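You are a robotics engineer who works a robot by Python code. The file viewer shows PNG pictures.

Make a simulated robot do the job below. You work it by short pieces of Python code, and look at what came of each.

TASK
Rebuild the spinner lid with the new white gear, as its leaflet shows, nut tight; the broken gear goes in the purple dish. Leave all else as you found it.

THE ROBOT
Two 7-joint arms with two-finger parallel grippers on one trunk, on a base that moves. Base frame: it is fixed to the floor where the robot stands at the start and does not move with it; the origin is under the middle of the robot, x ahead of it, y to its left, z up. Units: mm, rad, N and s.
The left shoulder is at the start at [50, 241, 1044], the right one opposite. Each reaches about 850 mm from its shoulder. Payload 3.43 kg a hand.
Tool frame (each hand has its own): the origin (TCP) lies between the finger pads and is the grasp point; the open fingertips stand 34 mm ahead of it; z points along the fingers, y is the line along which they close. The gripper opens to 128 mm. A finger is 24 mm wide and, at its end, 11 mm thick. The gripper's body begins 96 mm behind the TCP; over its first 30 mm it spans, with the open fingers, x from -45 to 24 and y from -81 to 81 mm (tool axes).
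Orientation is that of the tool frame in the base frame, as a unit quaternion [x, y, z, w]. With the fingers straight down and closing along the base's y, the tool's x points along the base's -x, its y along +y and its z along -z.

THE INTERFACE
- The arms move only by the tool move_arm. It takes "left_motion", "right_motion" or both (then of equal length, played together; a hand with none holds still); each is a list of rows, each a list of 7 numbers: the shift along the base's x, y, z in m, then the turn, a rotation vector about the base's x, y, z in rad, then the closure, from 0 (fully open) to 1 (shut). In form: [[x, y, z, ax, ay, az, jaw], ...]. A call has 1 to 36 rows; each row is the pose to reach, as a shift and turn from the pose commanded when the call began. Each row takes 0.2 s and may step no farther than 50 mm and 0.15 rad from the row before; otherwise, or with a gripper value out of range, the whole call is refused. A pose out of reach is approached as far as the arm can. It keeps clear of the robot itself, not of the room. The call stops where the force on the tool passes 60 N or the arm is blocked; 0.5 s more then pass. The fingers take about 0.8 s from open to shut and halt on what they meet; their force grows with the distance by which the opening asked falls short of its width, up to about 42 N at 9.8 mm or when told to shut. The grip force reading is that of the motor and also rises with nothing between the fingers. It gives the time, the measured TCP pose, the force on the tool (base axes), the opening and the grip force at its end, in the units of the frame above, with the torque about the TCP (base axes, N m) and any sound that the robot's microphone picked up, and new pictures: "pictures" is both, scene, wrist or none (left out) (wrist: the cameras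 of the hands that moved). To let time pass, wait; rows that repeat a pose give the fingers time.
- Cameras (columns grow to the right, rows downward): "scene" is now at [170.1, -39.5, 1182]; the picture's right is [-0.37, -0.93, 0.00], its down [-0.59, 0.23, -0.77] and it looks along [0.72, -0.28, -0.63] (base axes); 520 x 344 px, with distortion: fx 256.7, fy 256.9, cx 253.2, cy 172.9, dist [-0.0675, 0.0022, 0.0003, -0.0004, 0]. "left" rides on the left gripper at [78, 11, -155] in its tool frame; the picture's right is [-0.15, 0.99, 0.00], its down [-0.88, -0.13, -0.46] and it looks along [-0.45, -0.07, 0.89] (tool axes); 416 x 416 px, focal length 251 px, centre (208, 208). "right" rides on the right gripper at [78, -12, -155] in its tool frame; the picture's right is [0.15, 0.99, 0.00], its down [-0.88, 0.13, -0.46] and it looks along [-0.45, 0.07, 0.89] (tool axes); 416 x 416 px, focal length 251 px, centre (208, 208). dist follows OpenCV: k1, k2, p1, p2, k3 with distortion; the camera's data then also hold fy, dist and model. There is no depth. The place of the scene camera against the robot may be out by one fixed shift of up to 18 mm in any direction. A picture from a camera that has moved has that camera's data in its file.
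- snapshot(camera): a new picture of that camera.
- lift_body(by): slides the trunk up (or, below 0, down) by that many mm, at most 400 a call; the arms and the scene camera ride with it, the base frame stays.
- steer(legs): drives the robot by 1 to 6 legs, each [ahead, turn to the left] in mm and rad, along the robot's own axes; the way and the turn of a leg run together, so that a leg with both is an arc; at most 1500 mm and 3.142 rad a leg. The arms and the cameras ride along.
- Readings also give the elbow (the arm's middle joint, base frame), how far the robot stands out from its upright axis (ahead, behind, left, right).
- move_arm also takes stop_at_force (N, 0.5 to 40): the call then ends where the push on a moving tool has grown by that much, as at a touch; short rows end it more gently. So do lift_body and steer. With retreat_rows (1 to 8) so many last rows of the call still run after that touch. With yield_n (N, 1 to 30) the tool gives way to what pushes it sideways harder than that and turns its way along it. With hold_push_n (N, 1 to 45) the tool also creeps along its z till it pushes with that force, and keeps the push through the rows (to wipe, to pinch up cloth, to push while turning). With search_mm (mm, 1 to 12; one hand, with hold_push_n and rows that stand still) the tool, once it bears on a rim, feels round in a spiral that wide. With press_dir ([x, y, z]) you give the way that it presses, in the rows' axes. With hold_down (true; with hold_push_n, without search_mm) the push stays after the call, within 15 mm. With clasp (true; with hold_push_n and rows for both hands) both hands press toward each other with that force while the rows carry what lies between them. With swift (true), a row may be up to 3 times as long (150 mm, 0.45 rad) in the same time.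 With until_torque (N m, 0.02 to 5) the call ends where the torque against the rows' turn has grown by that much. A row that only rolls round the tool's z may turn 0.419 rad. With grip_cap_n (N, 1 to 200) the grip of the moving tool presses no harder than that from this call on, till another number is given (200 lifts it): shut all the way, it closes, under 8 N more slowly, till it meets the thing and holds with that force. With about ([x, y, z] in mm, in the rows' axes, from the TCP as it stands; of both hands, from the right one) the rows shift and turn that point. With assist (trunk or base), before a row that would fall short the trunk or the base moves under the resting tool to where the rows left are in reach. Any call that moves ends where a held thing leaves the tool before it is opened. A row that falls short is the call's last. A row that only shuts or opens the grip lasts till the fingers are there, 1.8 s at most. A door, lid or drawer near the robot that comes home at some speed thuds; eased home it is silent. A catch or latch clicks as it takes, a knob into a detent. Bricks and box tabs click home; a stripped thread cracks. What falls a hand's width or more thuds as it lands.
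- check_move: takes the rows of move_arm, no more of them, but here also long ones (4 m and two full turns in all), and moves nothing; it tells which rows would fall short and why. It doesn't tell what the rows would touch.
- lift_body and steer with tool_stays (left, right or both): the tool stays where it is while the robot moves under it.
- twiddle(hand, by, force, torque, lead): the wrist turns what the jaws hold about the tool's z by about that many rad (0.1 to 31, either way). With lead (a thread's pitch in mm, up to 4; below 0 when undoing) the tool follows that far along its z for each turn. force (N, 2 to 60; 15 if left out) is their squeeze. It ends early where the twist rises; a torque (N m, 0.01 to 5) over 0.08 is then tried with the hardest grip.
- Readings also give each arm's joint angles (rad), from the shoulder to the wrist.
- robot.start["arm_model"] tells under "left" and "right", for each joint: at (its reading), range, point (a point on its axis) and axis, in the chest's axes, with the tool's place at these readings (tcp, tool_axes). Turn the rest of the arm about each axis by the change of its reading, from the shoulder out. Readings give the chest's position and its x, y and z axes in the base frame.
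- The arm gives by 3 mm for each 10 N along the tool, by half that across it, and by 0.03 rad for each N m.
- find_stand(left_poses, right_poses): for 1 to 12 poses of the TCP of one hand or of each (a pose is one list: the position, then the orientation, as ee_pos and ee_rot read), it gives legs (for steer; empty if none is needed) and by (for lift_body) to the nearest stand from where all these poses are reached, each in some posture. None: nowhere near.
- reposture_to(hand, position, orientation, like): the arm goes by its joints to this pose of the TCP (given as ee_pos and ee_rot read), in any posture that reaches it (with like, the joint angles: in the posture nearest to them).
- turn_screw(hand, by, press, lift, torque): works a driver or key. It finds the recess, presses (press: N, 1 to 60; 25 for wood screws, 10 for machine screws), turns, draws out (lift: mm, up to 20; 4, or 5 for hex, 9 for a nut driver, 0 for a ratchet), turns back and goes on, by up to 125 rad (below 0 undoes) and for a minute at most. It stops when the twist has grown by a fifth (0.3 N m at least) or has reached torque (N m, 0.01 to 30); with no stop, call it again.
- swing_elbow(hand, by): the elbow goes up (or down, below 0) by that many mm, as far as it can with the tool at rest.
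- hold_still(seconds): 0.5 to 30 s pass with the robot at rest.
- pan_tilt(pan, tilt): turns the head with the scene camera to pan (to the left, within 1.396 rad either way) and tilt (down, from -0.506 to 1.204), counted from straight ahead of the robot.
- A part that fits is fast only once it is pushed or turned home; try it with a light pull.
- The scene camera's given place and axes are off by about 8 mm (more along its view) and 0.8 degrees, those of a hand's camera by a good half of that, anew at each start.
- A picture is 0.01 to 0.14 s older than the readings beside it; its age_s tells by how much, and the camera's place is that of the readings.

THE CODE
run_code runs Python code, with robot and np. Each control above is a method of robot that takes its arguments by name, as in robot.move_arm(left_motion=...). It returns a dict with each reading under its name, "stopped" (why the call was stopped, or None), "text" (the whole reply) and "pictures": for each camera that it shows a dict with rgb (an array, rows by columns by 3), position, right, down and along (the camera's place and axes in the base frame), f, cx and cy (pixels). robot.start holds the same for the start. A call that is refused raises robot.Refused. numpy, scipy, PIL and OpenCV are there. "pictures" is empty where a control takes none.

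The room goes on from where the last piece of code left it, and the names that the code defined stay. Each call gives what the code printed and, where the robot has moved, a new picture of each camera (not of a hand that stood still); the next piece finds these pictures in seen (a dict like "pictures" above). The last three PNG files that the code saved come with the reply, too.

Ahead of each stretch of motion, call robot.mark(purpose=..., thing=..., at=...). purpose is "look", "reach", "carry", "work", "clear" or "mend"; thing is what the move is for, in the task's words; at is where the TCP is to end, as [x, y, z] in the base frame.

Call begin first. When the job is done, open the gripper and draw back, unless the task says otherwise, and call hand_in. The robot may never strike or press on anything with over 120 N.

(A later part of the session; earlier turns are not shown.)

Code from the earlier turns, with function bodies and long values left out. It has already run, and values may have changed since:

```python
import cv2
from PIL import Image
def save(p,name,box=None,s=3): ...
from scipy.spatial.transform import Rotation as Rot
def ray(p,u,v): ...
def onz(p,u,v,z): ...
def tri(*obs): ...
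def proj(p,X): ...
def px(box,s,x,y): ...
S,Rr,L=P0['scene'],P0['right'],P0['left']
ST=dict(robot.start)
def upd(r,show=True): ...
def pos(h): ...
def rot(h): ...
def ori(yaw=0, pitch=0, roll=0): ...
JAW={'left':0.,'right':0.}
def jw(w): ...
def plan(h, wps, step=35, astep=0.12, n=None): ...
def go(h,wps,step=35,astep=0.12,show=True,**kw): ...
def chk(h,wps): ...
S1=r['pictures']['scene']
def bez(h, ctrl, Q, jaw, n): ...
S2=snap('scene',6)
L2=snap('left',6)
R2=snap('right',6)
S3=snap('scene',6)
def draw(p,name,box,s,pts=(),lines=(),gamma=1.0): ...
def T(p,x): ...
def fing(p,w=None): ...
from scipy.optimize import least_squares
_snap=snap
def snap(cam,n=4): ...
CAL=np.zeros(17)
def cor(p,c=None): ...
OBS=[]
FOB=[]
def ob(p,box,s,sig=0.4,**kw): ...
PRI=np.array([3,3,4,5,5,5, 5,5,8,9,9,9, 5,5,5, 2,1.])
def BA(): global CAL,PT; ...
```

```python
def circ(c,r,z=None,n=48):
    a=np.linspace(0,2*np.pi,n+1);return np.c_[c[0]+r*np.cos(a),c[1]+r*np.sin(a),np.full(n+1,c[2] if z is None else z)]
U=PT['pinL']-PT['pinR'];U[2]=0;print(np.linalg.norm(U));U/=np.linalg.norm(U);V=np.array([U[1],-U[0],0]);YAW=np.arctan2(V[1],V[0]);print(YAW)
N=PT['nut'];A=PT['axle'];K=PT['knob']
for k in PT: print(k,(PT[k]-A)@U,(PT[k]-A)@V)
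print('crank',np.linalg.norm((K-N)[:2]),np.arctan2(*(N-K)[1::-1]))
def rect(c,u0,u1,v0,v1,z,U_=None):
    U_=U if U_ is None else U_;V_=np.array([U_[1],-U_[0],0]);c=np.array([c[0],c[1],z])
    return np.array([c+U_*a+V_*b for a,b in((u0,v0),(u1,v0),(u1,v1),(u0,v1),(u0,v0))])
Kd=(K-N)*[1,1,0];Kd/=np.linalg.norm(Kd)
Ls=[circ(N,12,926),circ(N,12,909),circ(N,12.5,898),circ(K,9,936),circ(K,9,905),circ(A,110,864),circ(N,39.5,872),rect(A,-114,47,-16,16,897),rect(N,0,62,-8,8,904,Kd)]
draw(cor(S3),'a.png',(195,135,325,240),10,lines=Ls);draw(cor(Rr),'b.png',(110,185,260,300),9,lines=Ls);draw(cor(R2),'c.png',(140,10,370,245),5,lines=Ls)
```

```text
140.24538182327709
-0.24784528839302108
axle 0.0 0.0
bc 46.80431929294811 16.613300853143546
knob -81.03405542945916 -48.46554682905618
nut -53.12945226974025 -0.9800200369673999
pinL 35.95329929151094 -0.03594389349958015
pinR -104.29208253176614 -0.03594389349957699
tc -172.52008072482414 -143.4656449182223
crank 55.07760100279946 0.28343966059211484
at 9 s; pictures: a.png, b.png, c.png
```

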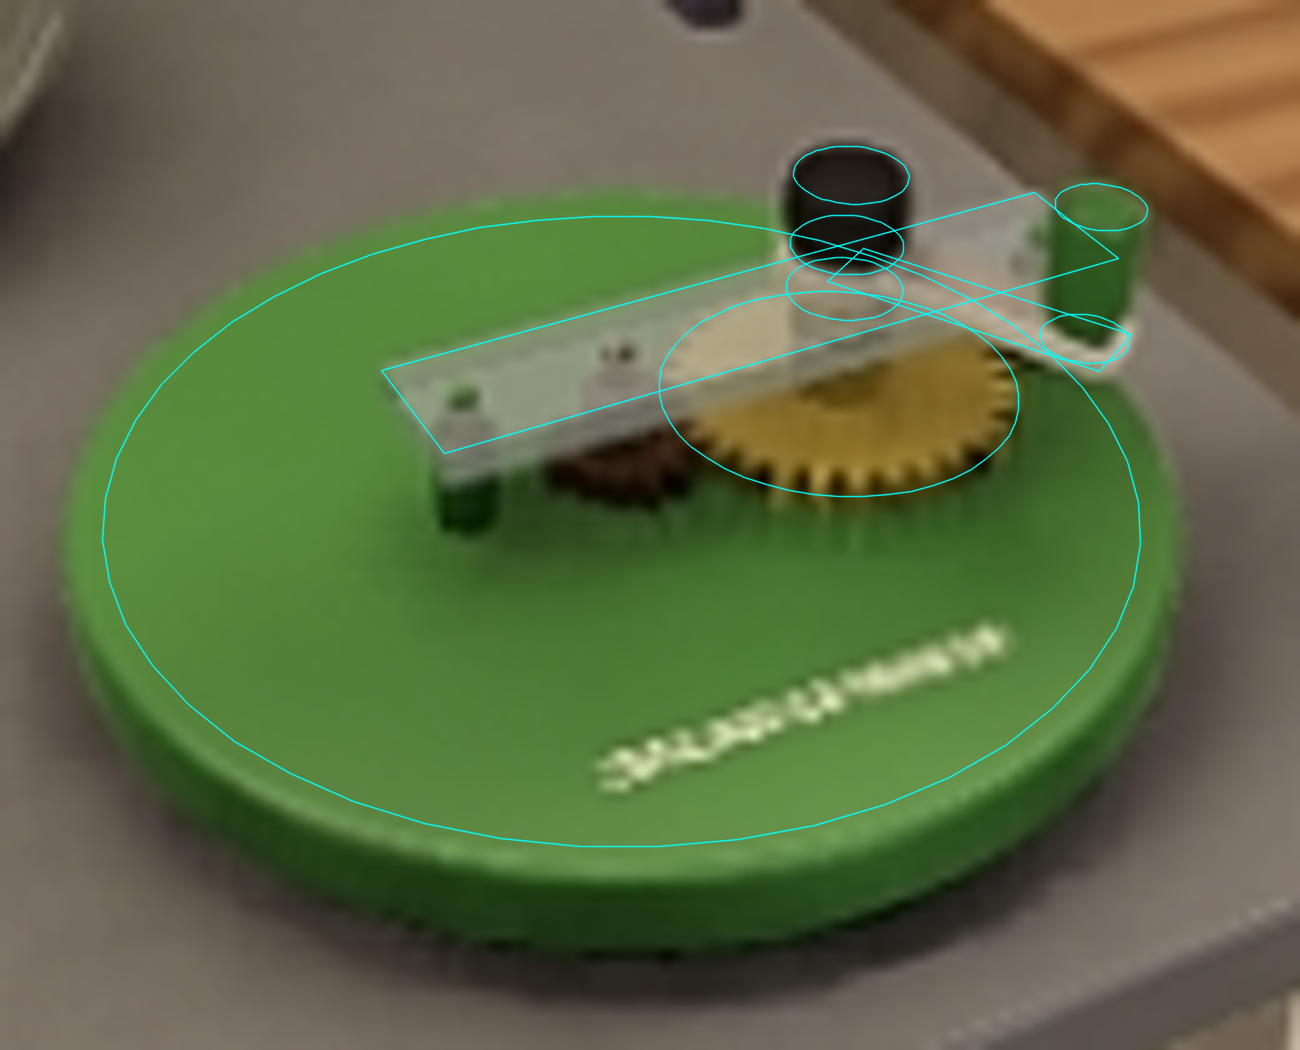

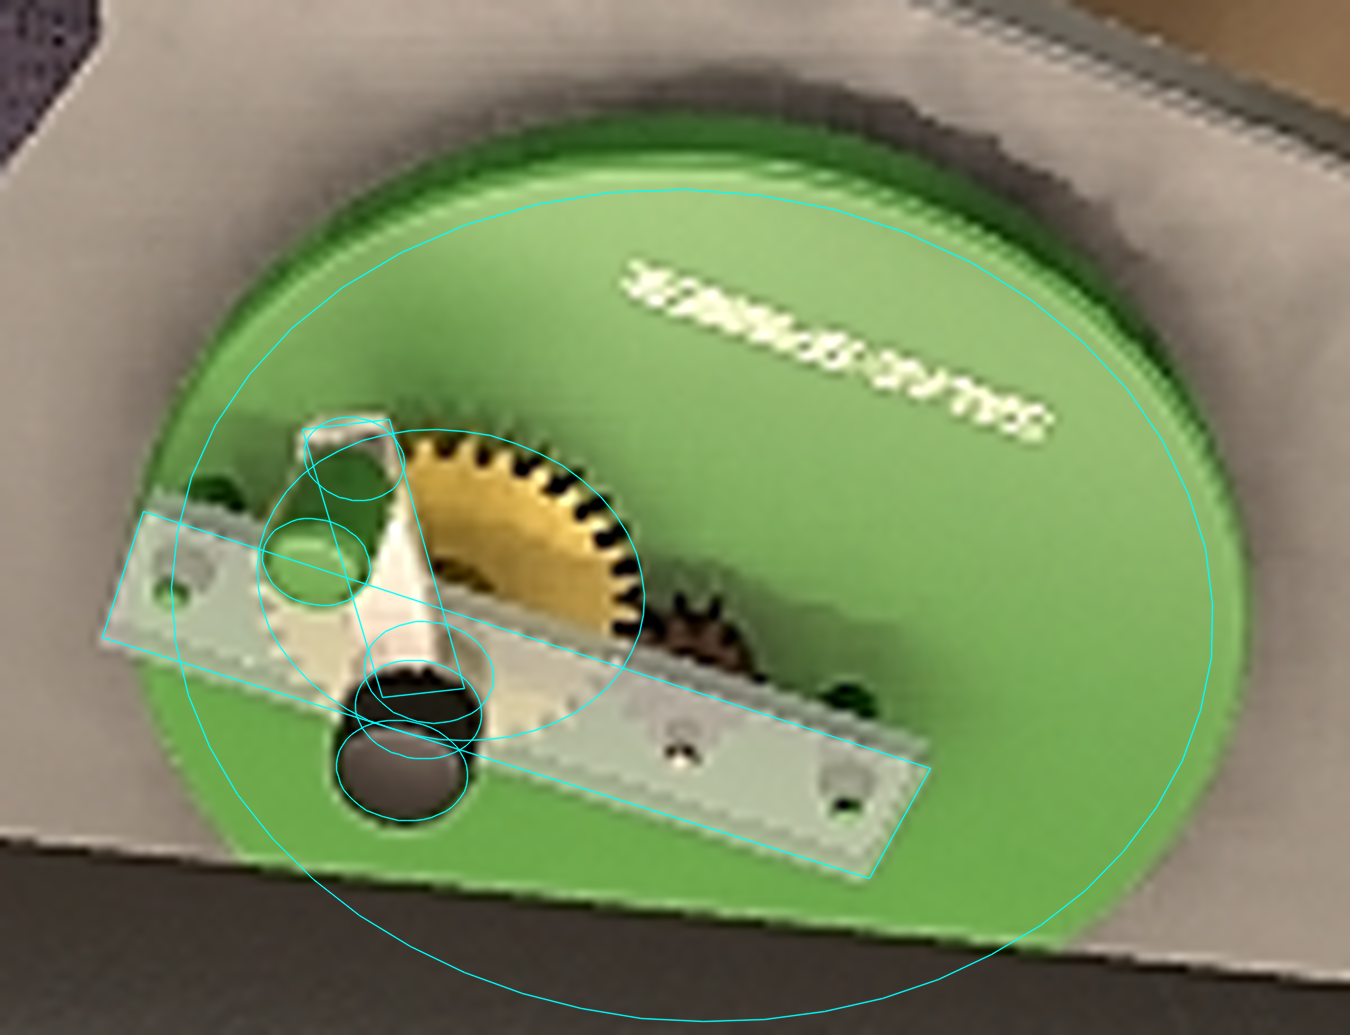

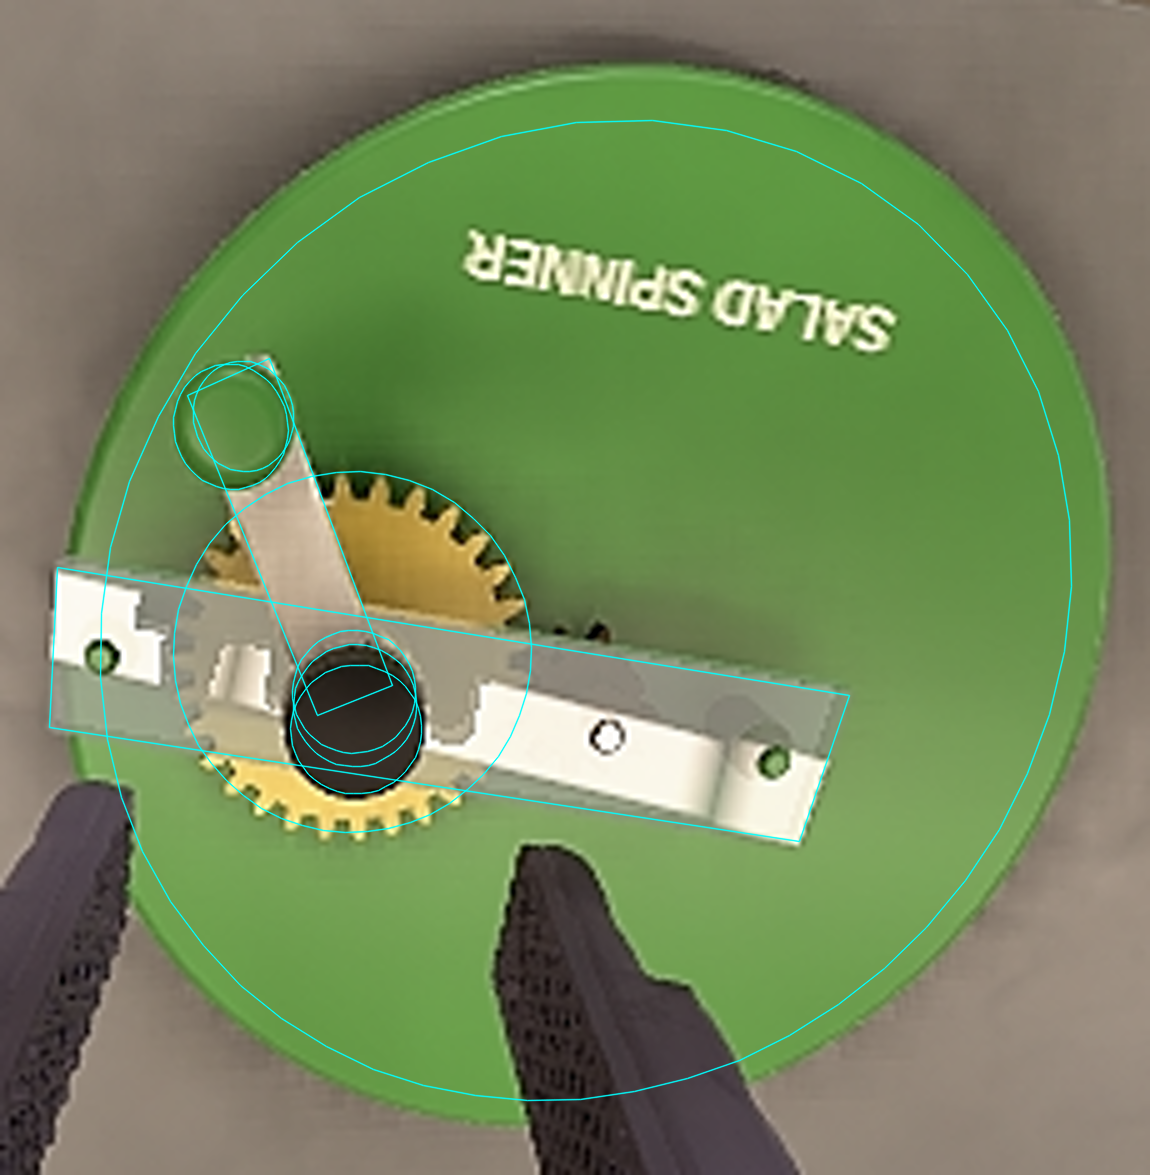

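```python
N=np.array([464.6,-417.3,926.3])
robot.mark(purpose='reach',thing='nut',at=[464.6,-417.3,947])
r=go('right',[([464.6,-417.3,972],ori(YAW),jw(48)),([464.6,-417.3,947],None,jw(44))],step=14)
R3=snap('right');S4=snap('scene')
Ls=[circ(N,13,926),circ(N,13,909)]
draw(cor(R3),'a.png',(110,70,330,260),6,lines=Ls+fing(R3),pts=[PT['axle'],PT['pinL'],PT['pinR'],PT['knob']]);draw(cor(S4),'b.png',(225,125,325,205),10,lines=Ls)
```

```text
time_s: 10.2
left_ee_pos: [398.6, 402.0, 1020.0]
left_ee_rot: [0.092, 0.935, -0.036, 0.342]
left_wrist_force: [0.2, 0.3, 0.2]
left_moment: [-0.01, -0.03, -0.02]
left_gripper_width: 127.6
left_grip_force: 0.0
left_joint angles: [1.927, 1.712, -1.29, 2.182, 1.696, -1.443, 0.314]
right_ee_pos: [464.8, -417.0, 947.9]
right_ee_rot: [0.122, 0.993, -0.002, 0.0]
right_wrist_force: [0.7, 0.0, 0.4]
right_moment: [0.01, -0.03, 0.02]
right_gripper_width: 43.8
right_grip_force: 0.0
right_joint angles: [-0.522, 2.29, 0.422, 1.511, 2.194, -1.415, 0.476]
right joints allow a turn about the tool's z of: [2.618, -3.491]
robot x, y, heading: [2.3, -1.1, -0.003]
stands out: [513.0, 280.0, 612.0, 538.0]
chest position: [-1.1, 0.6, 1044.0]
at 10 s; pictures: scene, right, a.png, b.png
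```

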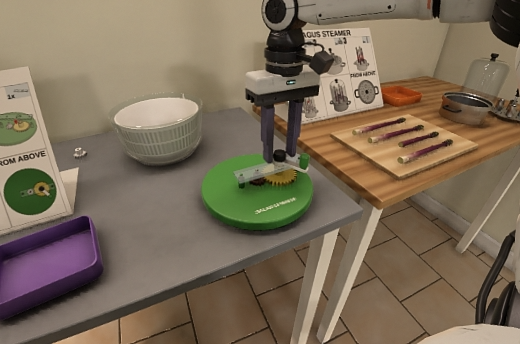

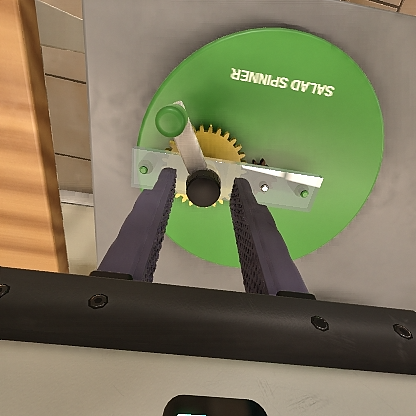

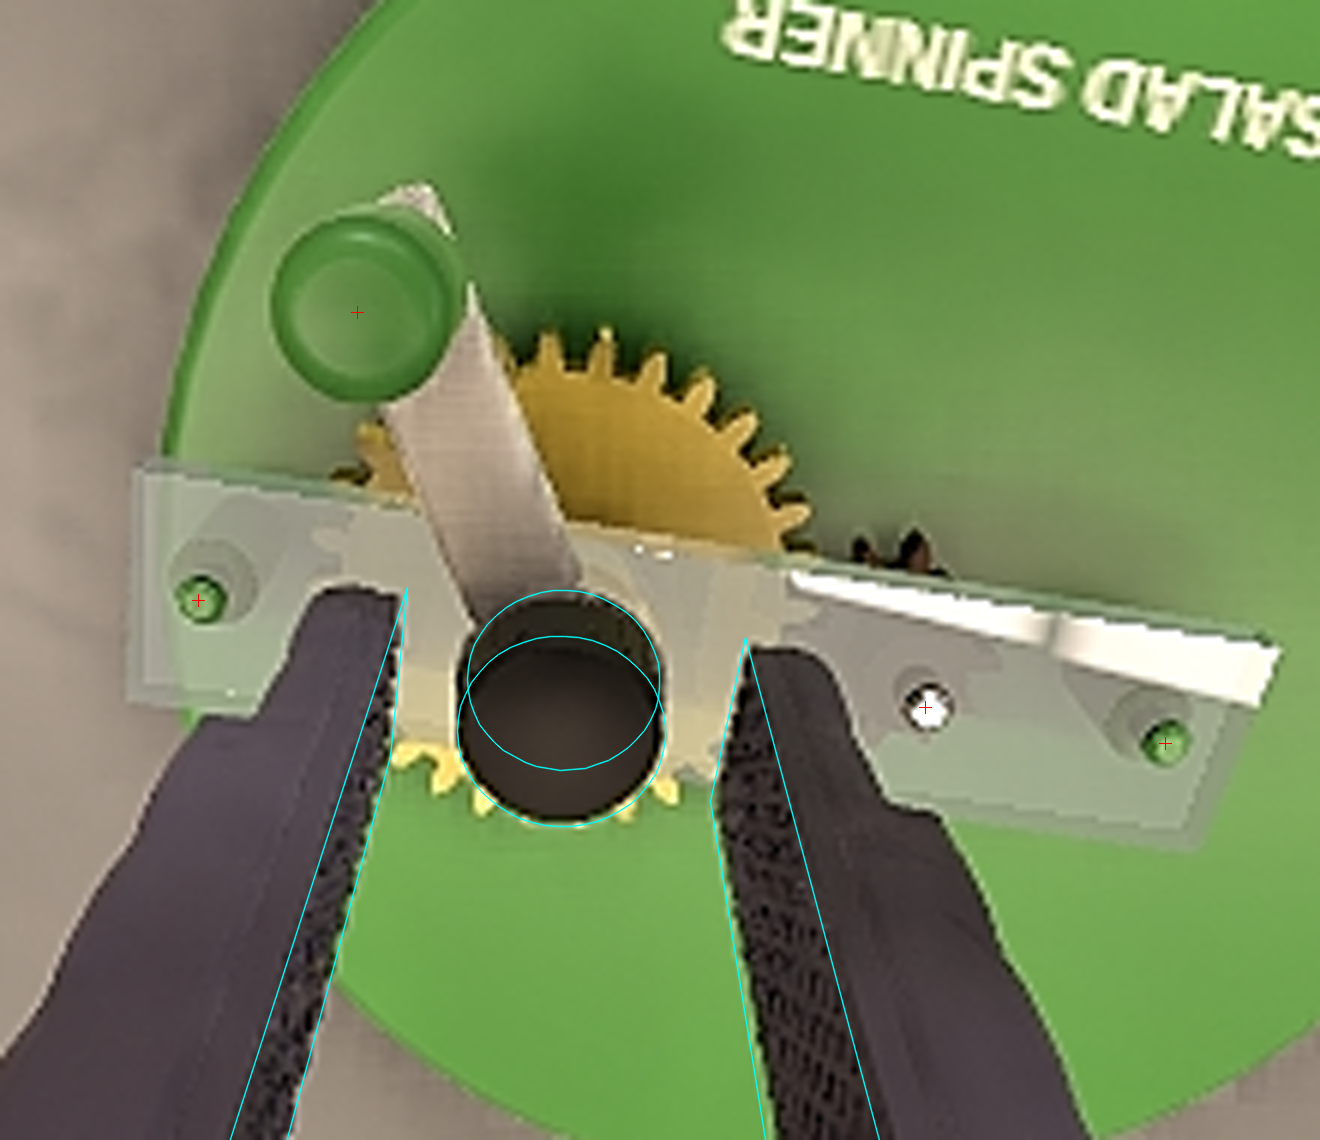

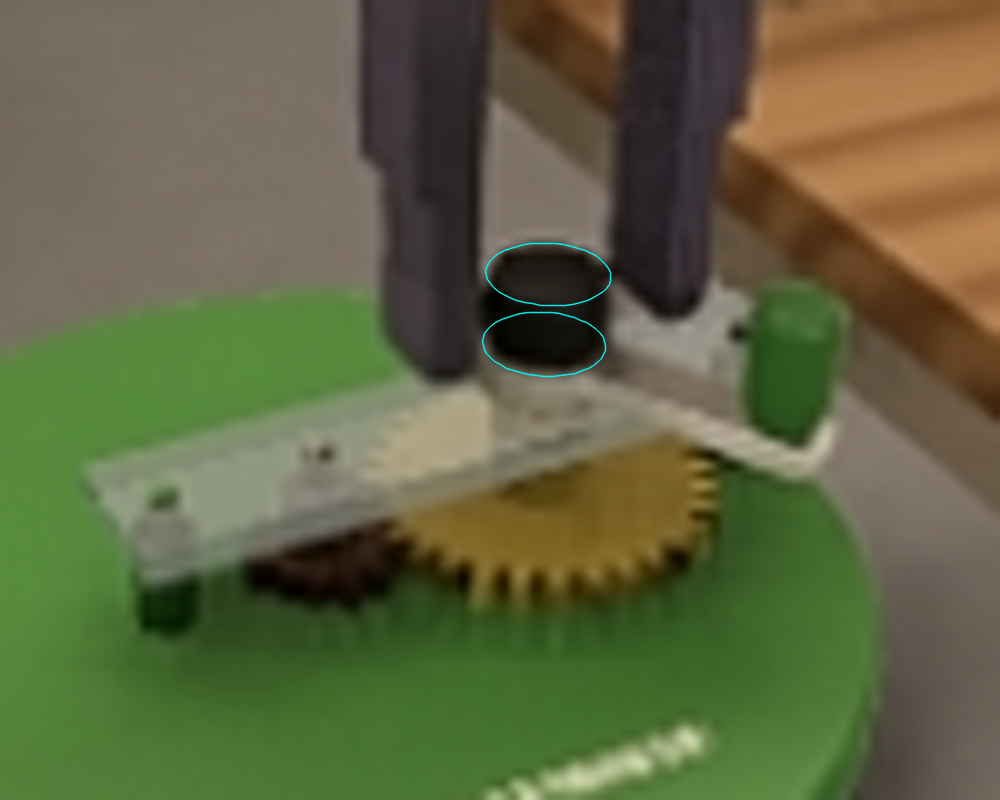

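```python
ob(R3,(110,70),6,knob=(357,313),pinR=(200,600),axle=(928,708),pinL=(1166,744))
robot.mark(purpose='work',thing='nut',at=[464.6,-417.3,947])
r=upd(robot.move_arm(right_motion=[[0,0,0,0,0,0,1.0]]));JAW['right']=1
r=upd(robot.move_arm(right_motion=[[0,0,-0.001,0,0,0.02,1.0],[0,0,-0.002,0,0,0.1,1.0],[0,0,-0.002,0,0,0.2,1.0]],until_torque=0.9))
R4=snap('right')
draw(cor(R4),'a.png',(110,70,330,260),6,lines=Ls,pts=[PT['axle'],PT['pinL'],PT['pinR'],PT['knob']])
```

```text
time_s: 10.9
left_ee_pos: [398.7, 401.9, 1020.1]
left_ee_rot: [0.092, 0.935, -0.036, 0.342]
left_wrist_force: [-0.4, -0.4, 0.9]
left_mean force: [0.02, -0.22, 0.04]
left_moment: [-0.02, 0.01, -0.01]
left_gripper_width: 127.6
left_grip_force: 0.0
left_joint angles: [1.927, 1.712, -1.29, 2.182, 1.696, -1.443, 0.314]
right_ee_pos: [464.9, -417.2, 947.8]
right_ee_rot: [0.122, 0.993, -0.002, 0.0]
right_wrist_force: [0.8, 0.2, 0.1]
right_mean force: [0.19, -0.11, 0.03]
right_moment: [0.0, 0.02, 0.0]
right_gripper_width: 24.9
right_grip_force: 42.4
right_joint angles: [-0.522, 2.29, 0.422, 1.513, 2.194, -1.415, 0.475]
right joints allow a turn about the tool's z of: [2.618, -3.491]
robot x, y, heading: [2.3, -1.1, -0.003]
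stands out: [513.0, 280.0, 612.0, 538.0]
chest position: [-1.1, 0.5, 1044.0]
time_s: 11.9
left_ee_pos: [398.2, 402.2, 1020.1]
left_ee_rot: [0.092, 0.935, -0.035, 0.342]
left_wrist_force: [-0.7, -0.5, -0.4]
left_moment: [-0.02, -0.01, 0.02]
left_gripper_width: 127.6
left_grip_force: 0.0
left_joint angles: [1.927, 1.712, -1.292, 2.182, 1.696, -1.443, 0.314]
right_ee_pos: [466.4, -417.2, 946.6]
right_ee_rot: [0.025, 1.0, -0.004, 0.003]
right_wrist_force: [-1.1, 0.7, 6.2]
right_moment: [-0.01, 0.11, -0.28]
right_gripper_width: 24.9
right_grip_force: 42.0
right_joint angles: [-0.538, 2.272, 0.456, 1.511, 2.171, -1.429, 0.295]
right joints allow a turn about the tool's z of: [2.793, -3.316]
robot x, y, heading: [2.3, -1.1, -0.003]
stands out: [511.0, 280.0, 612.0, 541.0]
chest position: [-1.6, 0.9, 1044.1]
at 12 s; pictures: scene, right, a.png
```

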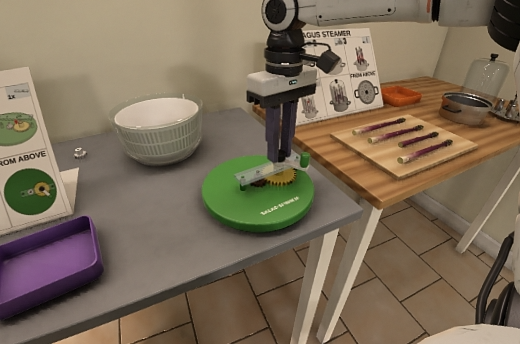

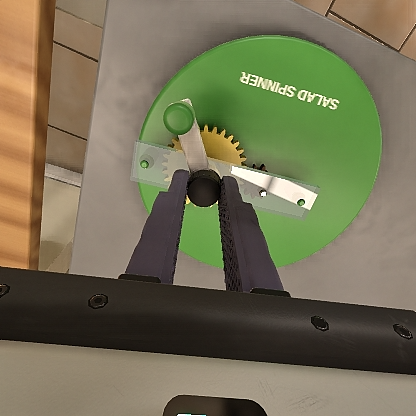

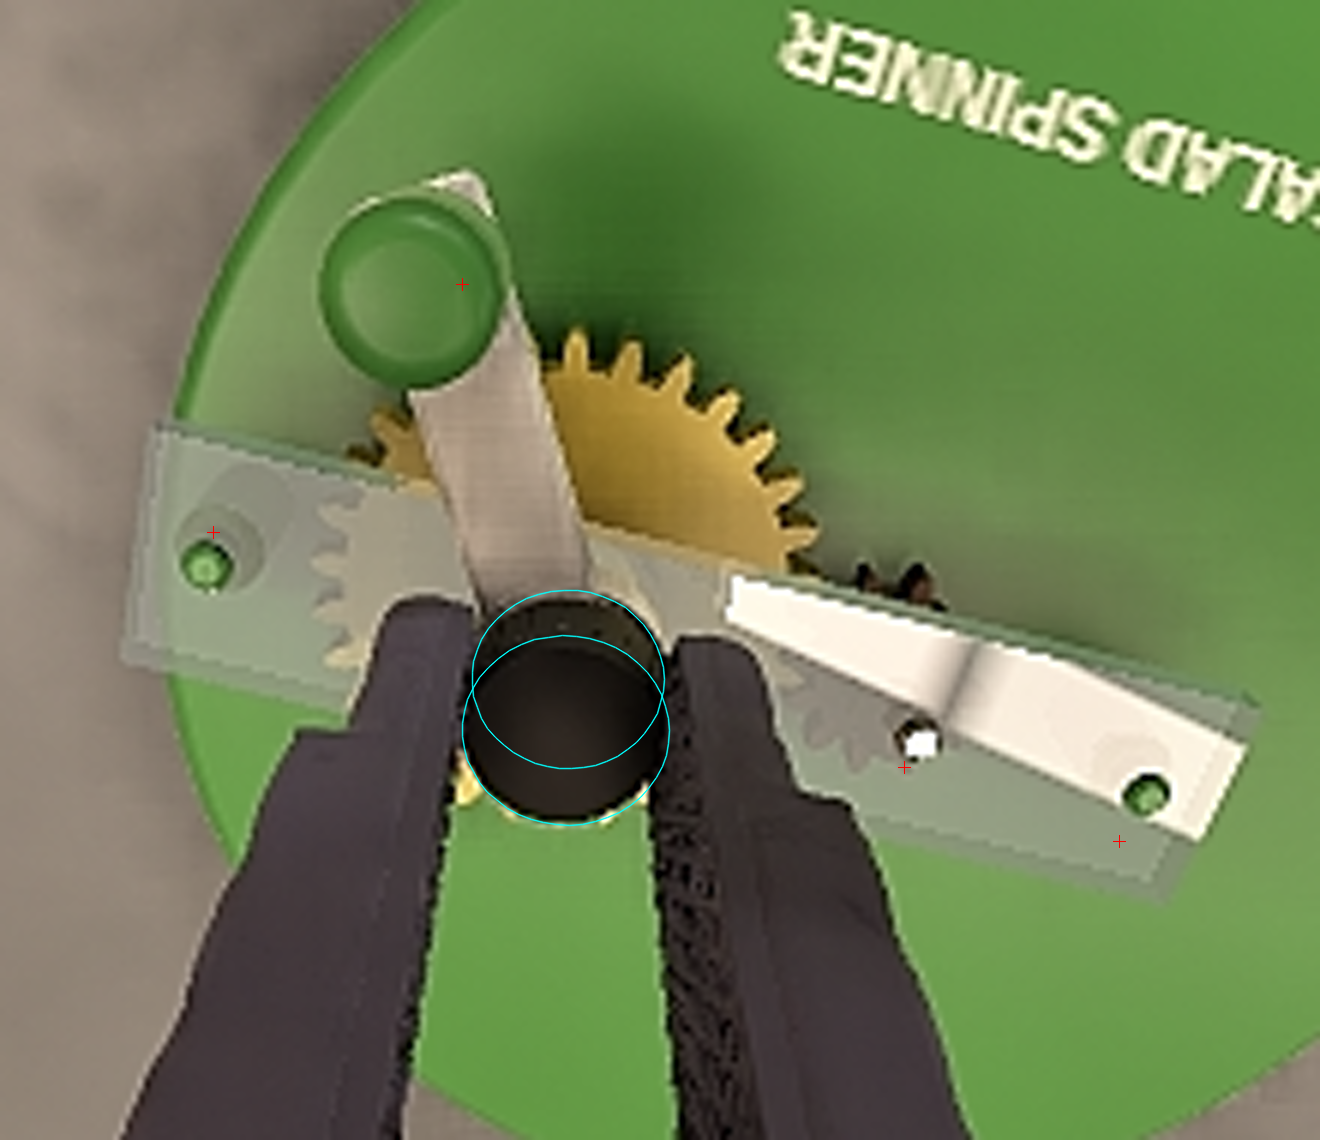

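```python
r=upd(robot.move_arm(right_motion=[[0,0,-0.002,0,0,0.0,1.0],[0,0,-0.0025,0,0,0.06,1.0],[0,0,-0.0025,0,0,0.18,1.0],[0,0,-0.0025,0,0,0.30,1.0]],until_torque=0.7))
R5=snap('right')
draw(cor(R5),'a.png',(110,70,330,260),6,lines=Ls,pts=[PT['axle'],PT['pinL'],PT['pinR'],PT['knob']])
```

```text
time_s: 13.0
left_ee_pos: [398.1, 402.5, 1019.9]
left_ee_rot: [0.091, 0.935, -0.035, 0.342]
left_wrist_force: [-0.4, 0.2, -0.2]
left_moment: [0.02, 0.0, -0.01]
left_gripper_width: 127.6
left_grip_force: 0.1
left_joint angles: [1.927, 1.714, -1.29, 2.182, 1.696, -1.443, 0.314]
right_ee_pos: [466.3, -417.1, 946.7]
right_ee_rot: [-0.126, 0.992, 0.0, 0.004]
right_wrist_force: [-1.4, -0.1, 9.7]
right_moment: [-0.14, -0.05, -0.07]
right_gripper_width: 24.9
right_grip_force: 41.9
right_joint angles: [-0.557, 2.241, 0.503, 1.513, 2.138, -1.452, 0.007]
right joints allow a turn about the tool's z of: [3.142, -3.142]
robot x, y, heading: [2.3, -1.1, -0.003]
stands out: [512.0, 280.0, 612.0, 546.0]
chest position: [-0.9, 0.4, 1044.5]
at 13 s; pictures: scene, right, a.png
```

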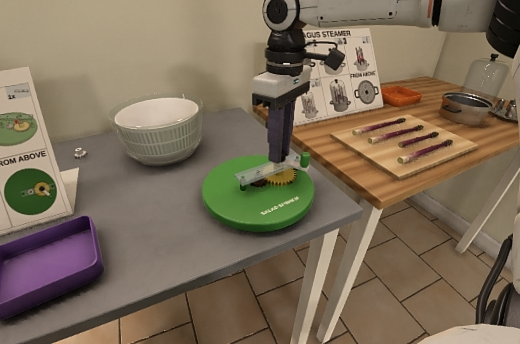

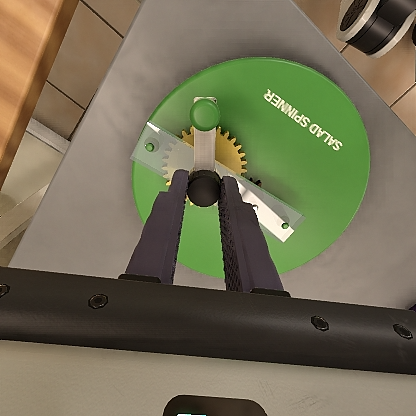

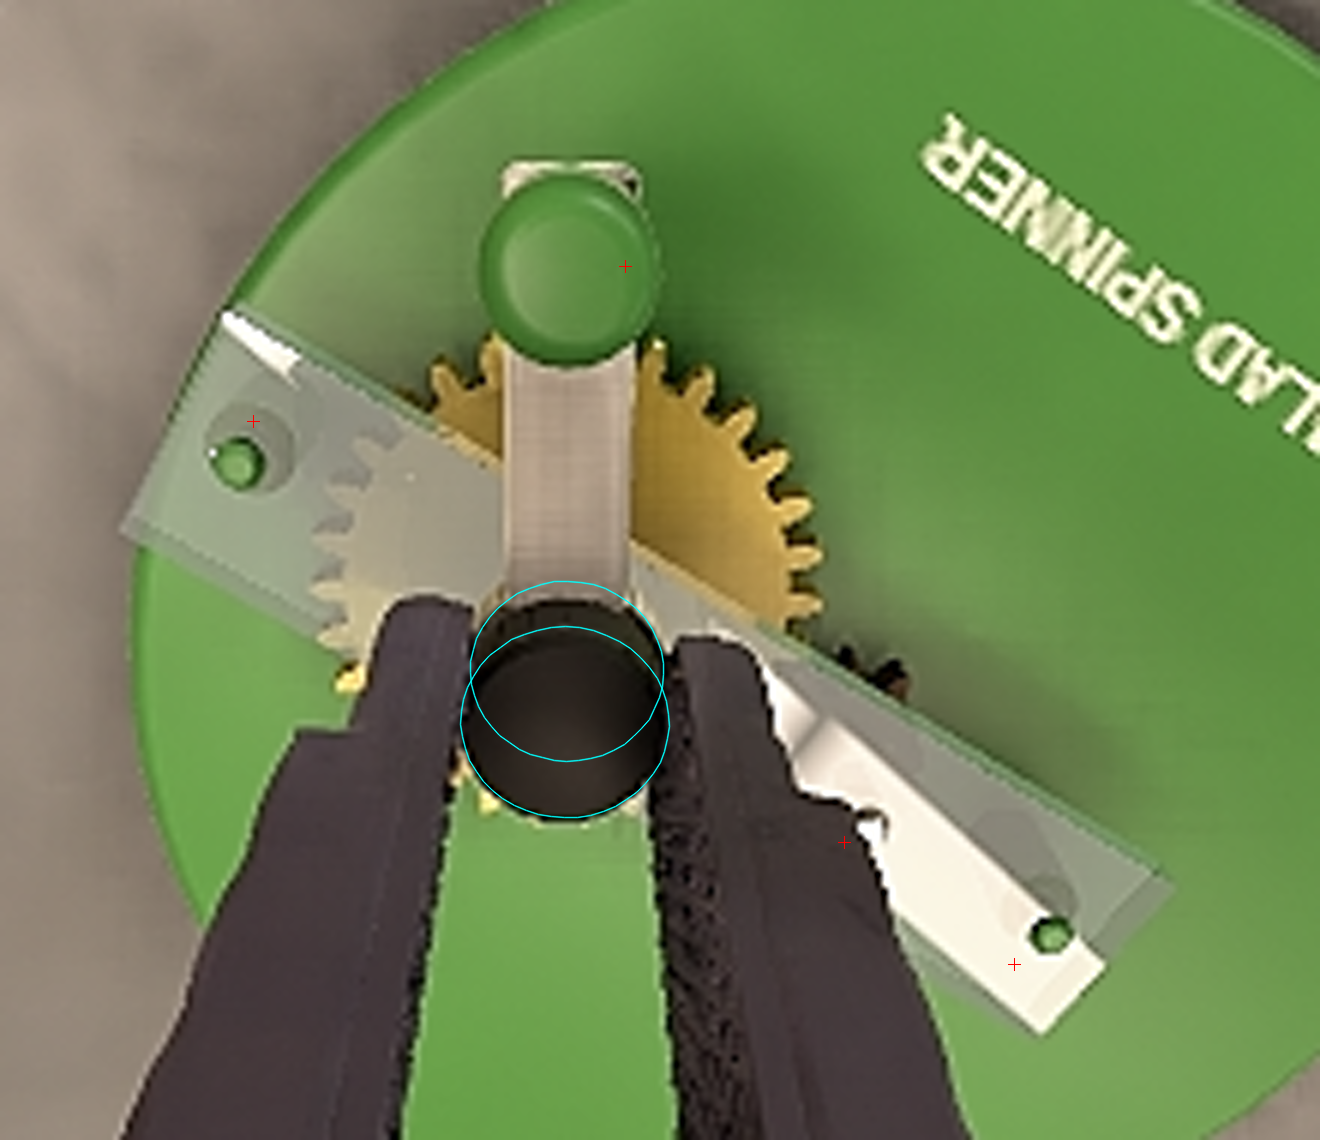

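```python
def upd(r,show=True):
    ST.update({k:v for k,v in r.items() if k!='pictures'})
    if show:
        keep=[l for l in r['text'].split('\n') if not any(l.startswith(x) for x in('chest axes','trunk travel','head pan','left_','left joints','stands'))]
        print('\n'.join(keep),'\n--')
    return r
r=upd(robot.move_arm(right_motion=[[0,0,0.0015,0,0,0.14,1.0],[0,0,0.003,0,0,0.28,1.0]]))
r=upd(robot.twiddle(hand='right',by=-19,force=15,lead=-1.5))
R6=snap('right');S5=snap('scene')
draw(cor(R6),'a.png',(110,70,330,260),6,lines=Ls);draw(cor(S5),'b.png',(225,125,325,205),10,lines=Ls)
```

```text
time_s: 13.7
right_ee_pos: [466.1, -417.0, 946.7]
right_ee_rot: [-0.264, 0.964, -0.001, 0.006]
right_wrist_force: [1.9, 1.5, 3.4]
right_moment: [-0.01, 0.07, -0.01]
right_gripper_width: 24.9
right_grip_force: 41.9
right_joint angles: [-0.571, 2.218, 0.543, 1.518, 2.11, -1.471, -0.26]
right_elbow: [170.0, -482.8, 1198.7]
right joints allow a turn about the tool's z of: [3.491, -2.793]
robot x, y, heading: [2.3, -1.1, -0.003]
chest position: [-0.6, 0.1, 1044.5] 
--
time_s: 70.6
right_ee_pos: [466.9, -416.6, 953.7]
right_ee_rot: [-0.341, 0.94, -0.004, 0.006]
right_wrist_force: [-0.3, -0.1, -0.9]
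right_mean force: [-0.14, 0.08, -2.21]
right_moment: [0.02, -0.01, 0.05]
right_gripper_width: 39.4
right_grip_force: 0.1
right_joint angles: [-0.562, 2.229, 0.545, 1.51, 2.117, -1.48, -0.422]
right_elbow: [170.8, -481.1, 1202.9]
robot x, y, heading: [2.3, -1.1, -0.003]
chest position: [-0.1, -0.2, 1043.7]
fingers rolled: -19.007
strokes: 8 
--
at 71 s; pictures: scene, right, a.png, b.png
```

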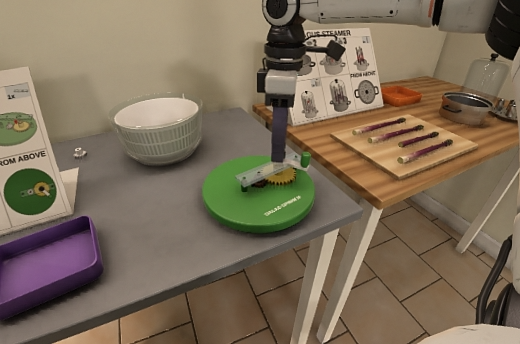

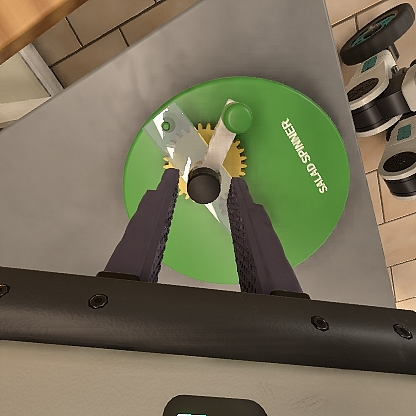

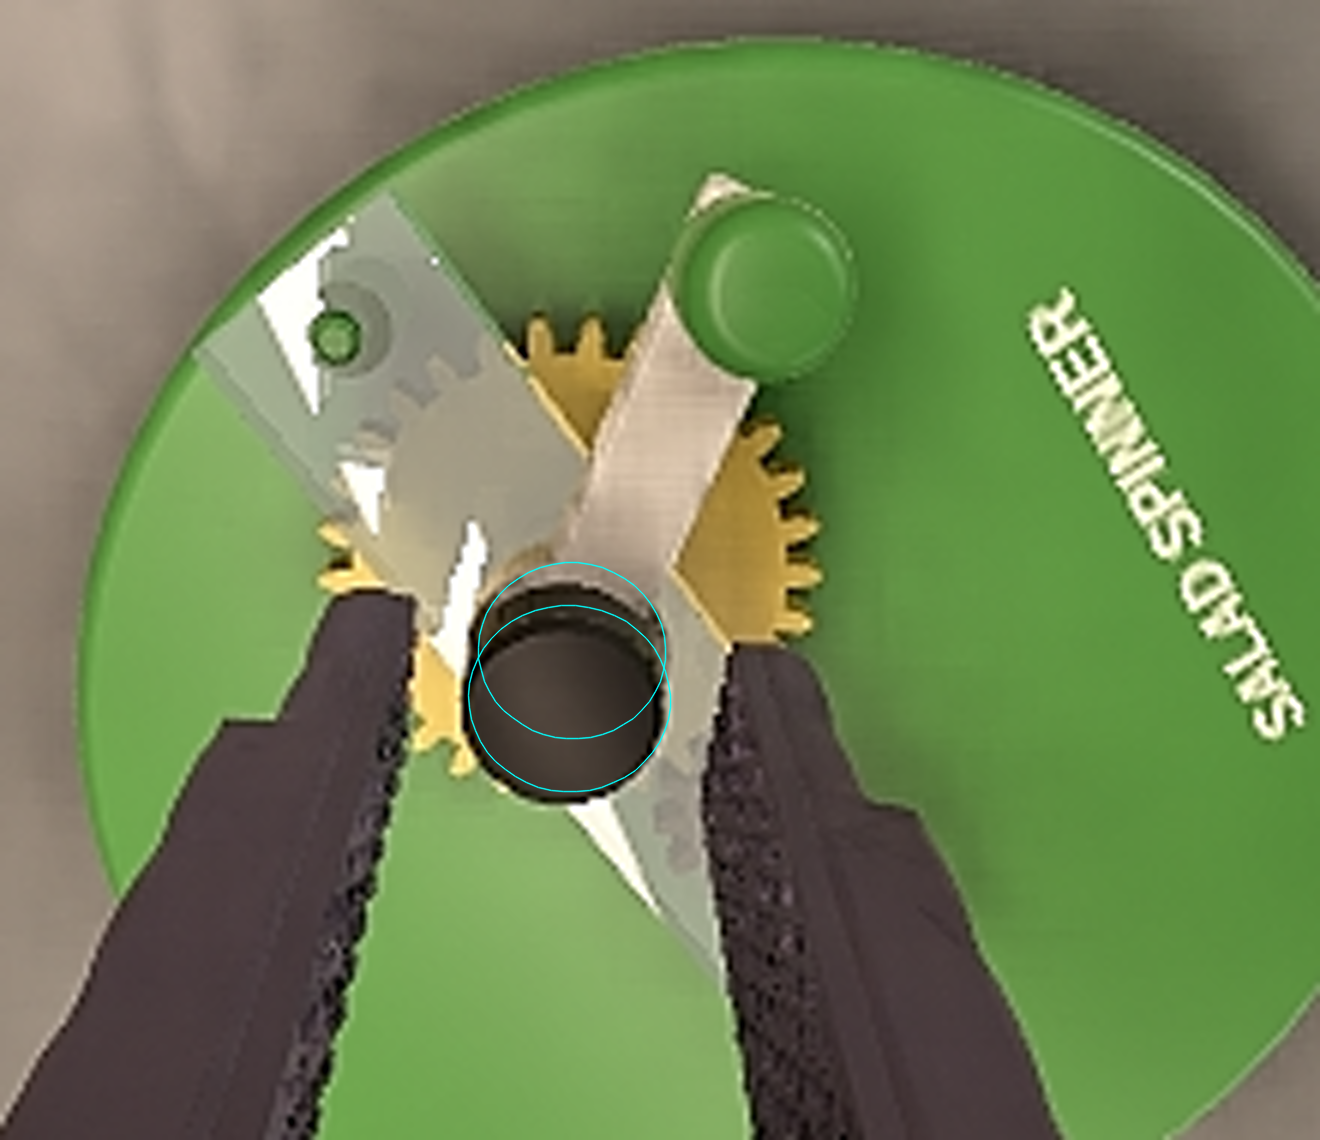

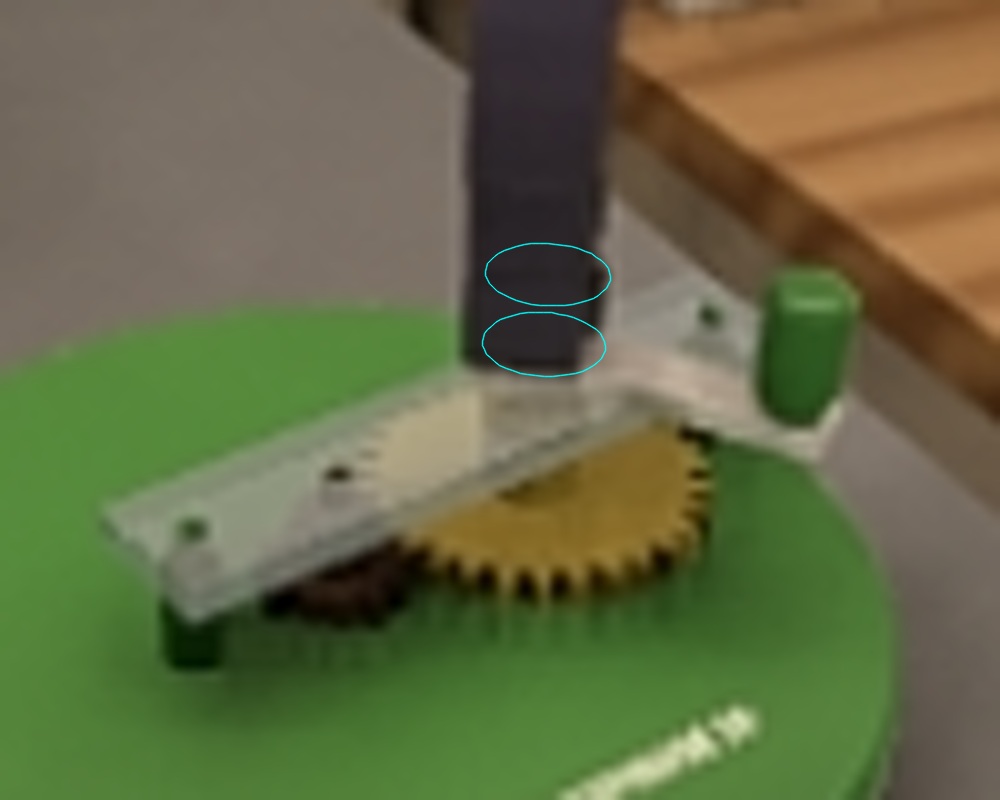

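```python
r=upd(robot.twiddle(hand='right',by=-12,force=15,lead=-1.0))
R7=snap('right');S6=snap('scene')
draw(cor(R7),'a.png',(110,70,330,260),6,lines=Ls);draw(cor(S6),'b.png',(225,125,325,205),10,lines=Ls)
```

```text
time_s: 91.8
right_ee_pos: [465.7, -416.1, 959.9]
right_ee_rot: [0.997, -0.083, 0.005, -0.001]
right_wrist_force: [-0.4, 0.1, -0.1]
right_moment: [-0.01, -0.03, -0.02]
right_gripper_width: 25.3
right_grip_force: 12.3
right_joint angles: [-0.696, 2.136, 0.805, 1.494, 1.99, -1.616, -2.649]
right_elbow: [175.5, -494.6, 1169.3]
robot x, y, heading: [2.3, -1.1, -0.003]
chest position: [-0.1, -0.2, 1043.6]
fingers rolled: -8.552
strokes: 4
stopped: it has come off its thread and is still held 
--
at 92 s; pictures: scene, right, a.png, b.png
```

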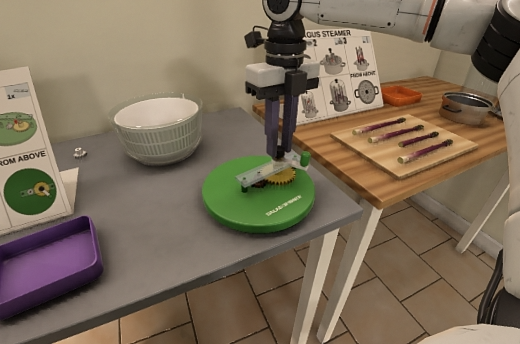

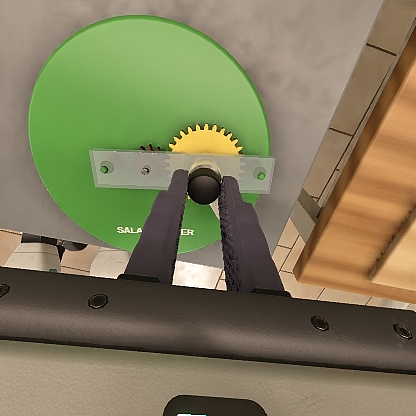

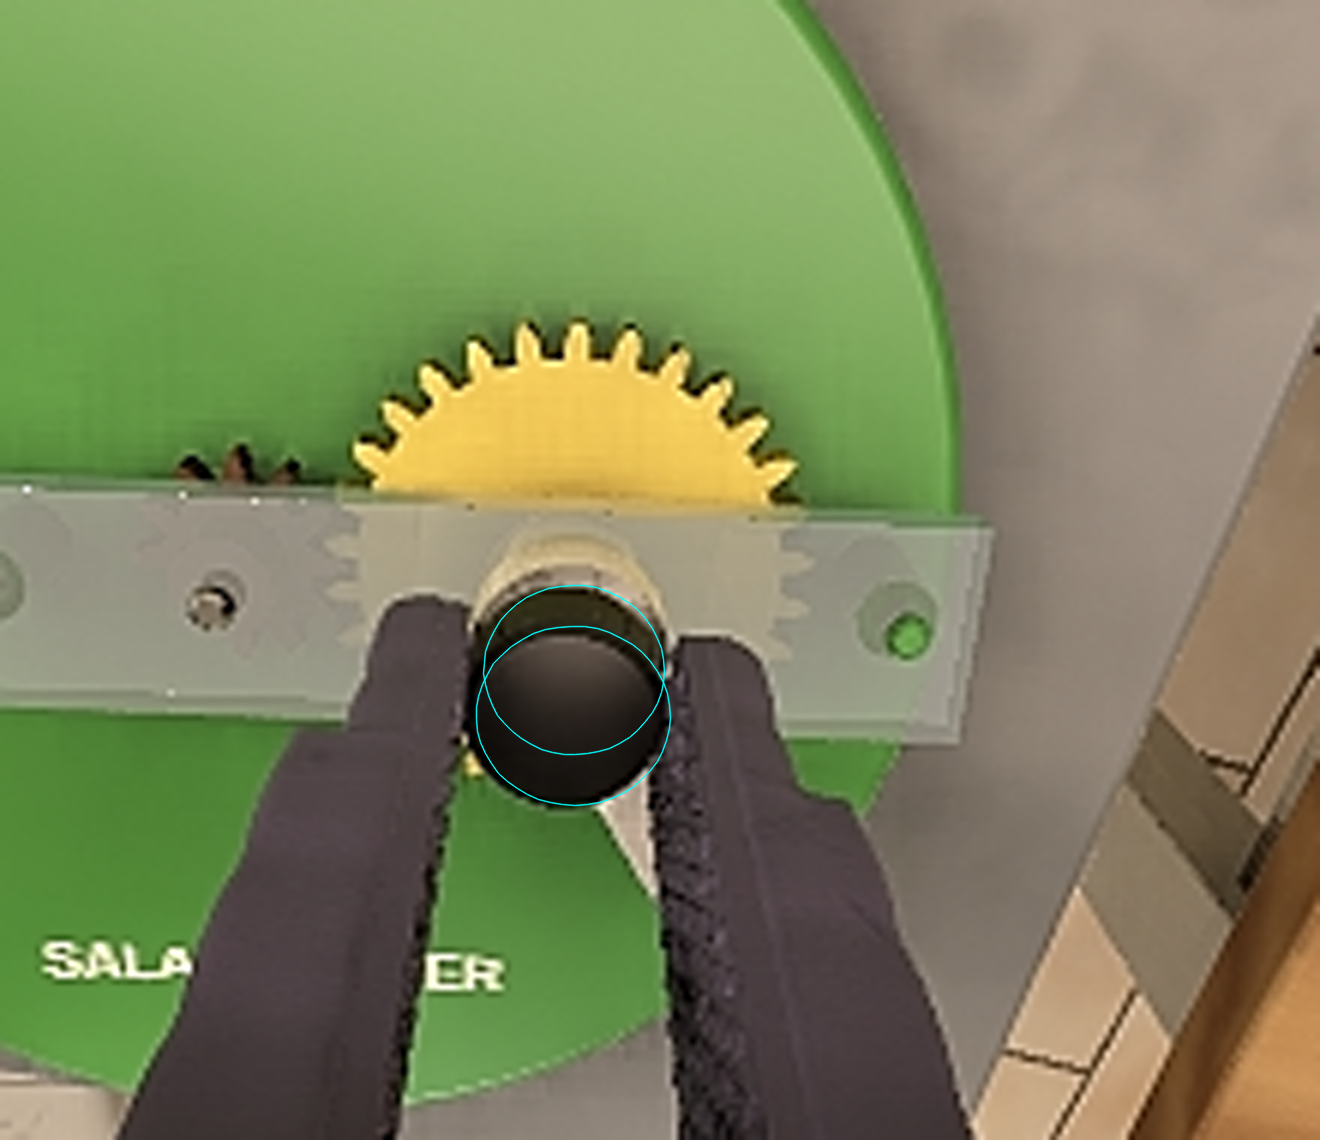

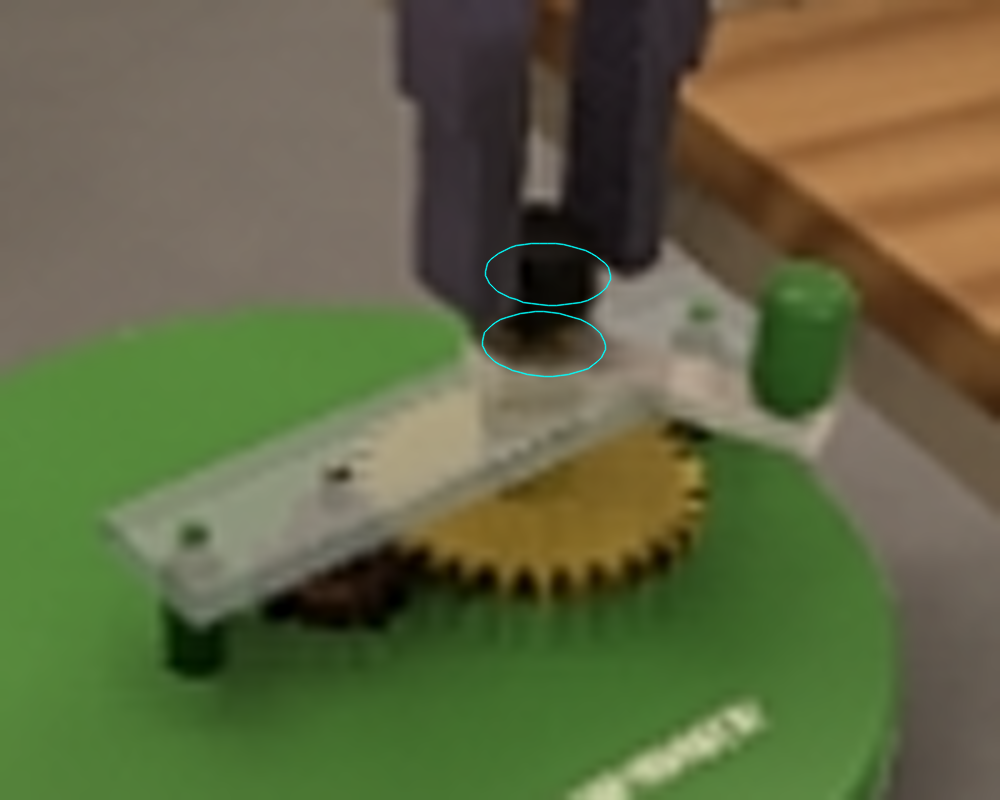

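```python
def yawof(R): 
    x=R.apply([-1,0,0]);return float(np.arctan2(x[1],x[0]))
print(yawof(rot('right')))
p=pos('right')
NUTP=np.array([450,-195.])
robot.mark(purpose='carry',thing='nut',at=[450,-195,880])
r=go('right',[(p+[0,0,10],None,1.0,10),(p+[0,5,28],ori(2.85),1.0),([455,-260,975],ori(2.15),1.0),([450,-200,940],ori(1.85),1.0),([450,-195,893],ori(1.7),1.0,16)],astep=0.14,grip_cap_n=30)
R8=snap('right');S7=snap('scene')
save(R8,'a.png',s=3);save(S7,'b.png',(90,130,330,270),6)
```

```text
2.9754623875252197
time_s: 94.9
right_ee_pos: [450.1, -193.7, 893.1]
right_ee_rot: [0.752, -0.659, -0.002, 0.001]
right_wrist_force: [-0.5, 0.2, 0.5]
right_moment: [0.0, -0.01, -0.01]
right_gripper_width: 25.2
right_grip_force: 24.8
right_joint angles: [-0.874, 2.505, 0.92, 1.789, 2.084, -1.3, -0.806]
right_elbow: [258.1, -412.6, 1199.0]
right joints allow a turn about the tool's z of: [3.84, -2.269]
robot x, y, heading: [2.3, -1.1, -0.003]
chest position: [-0.1, -0.2, 1043.3] 
--
at 95 s; pictures: scene, right, a.png, b.png
```

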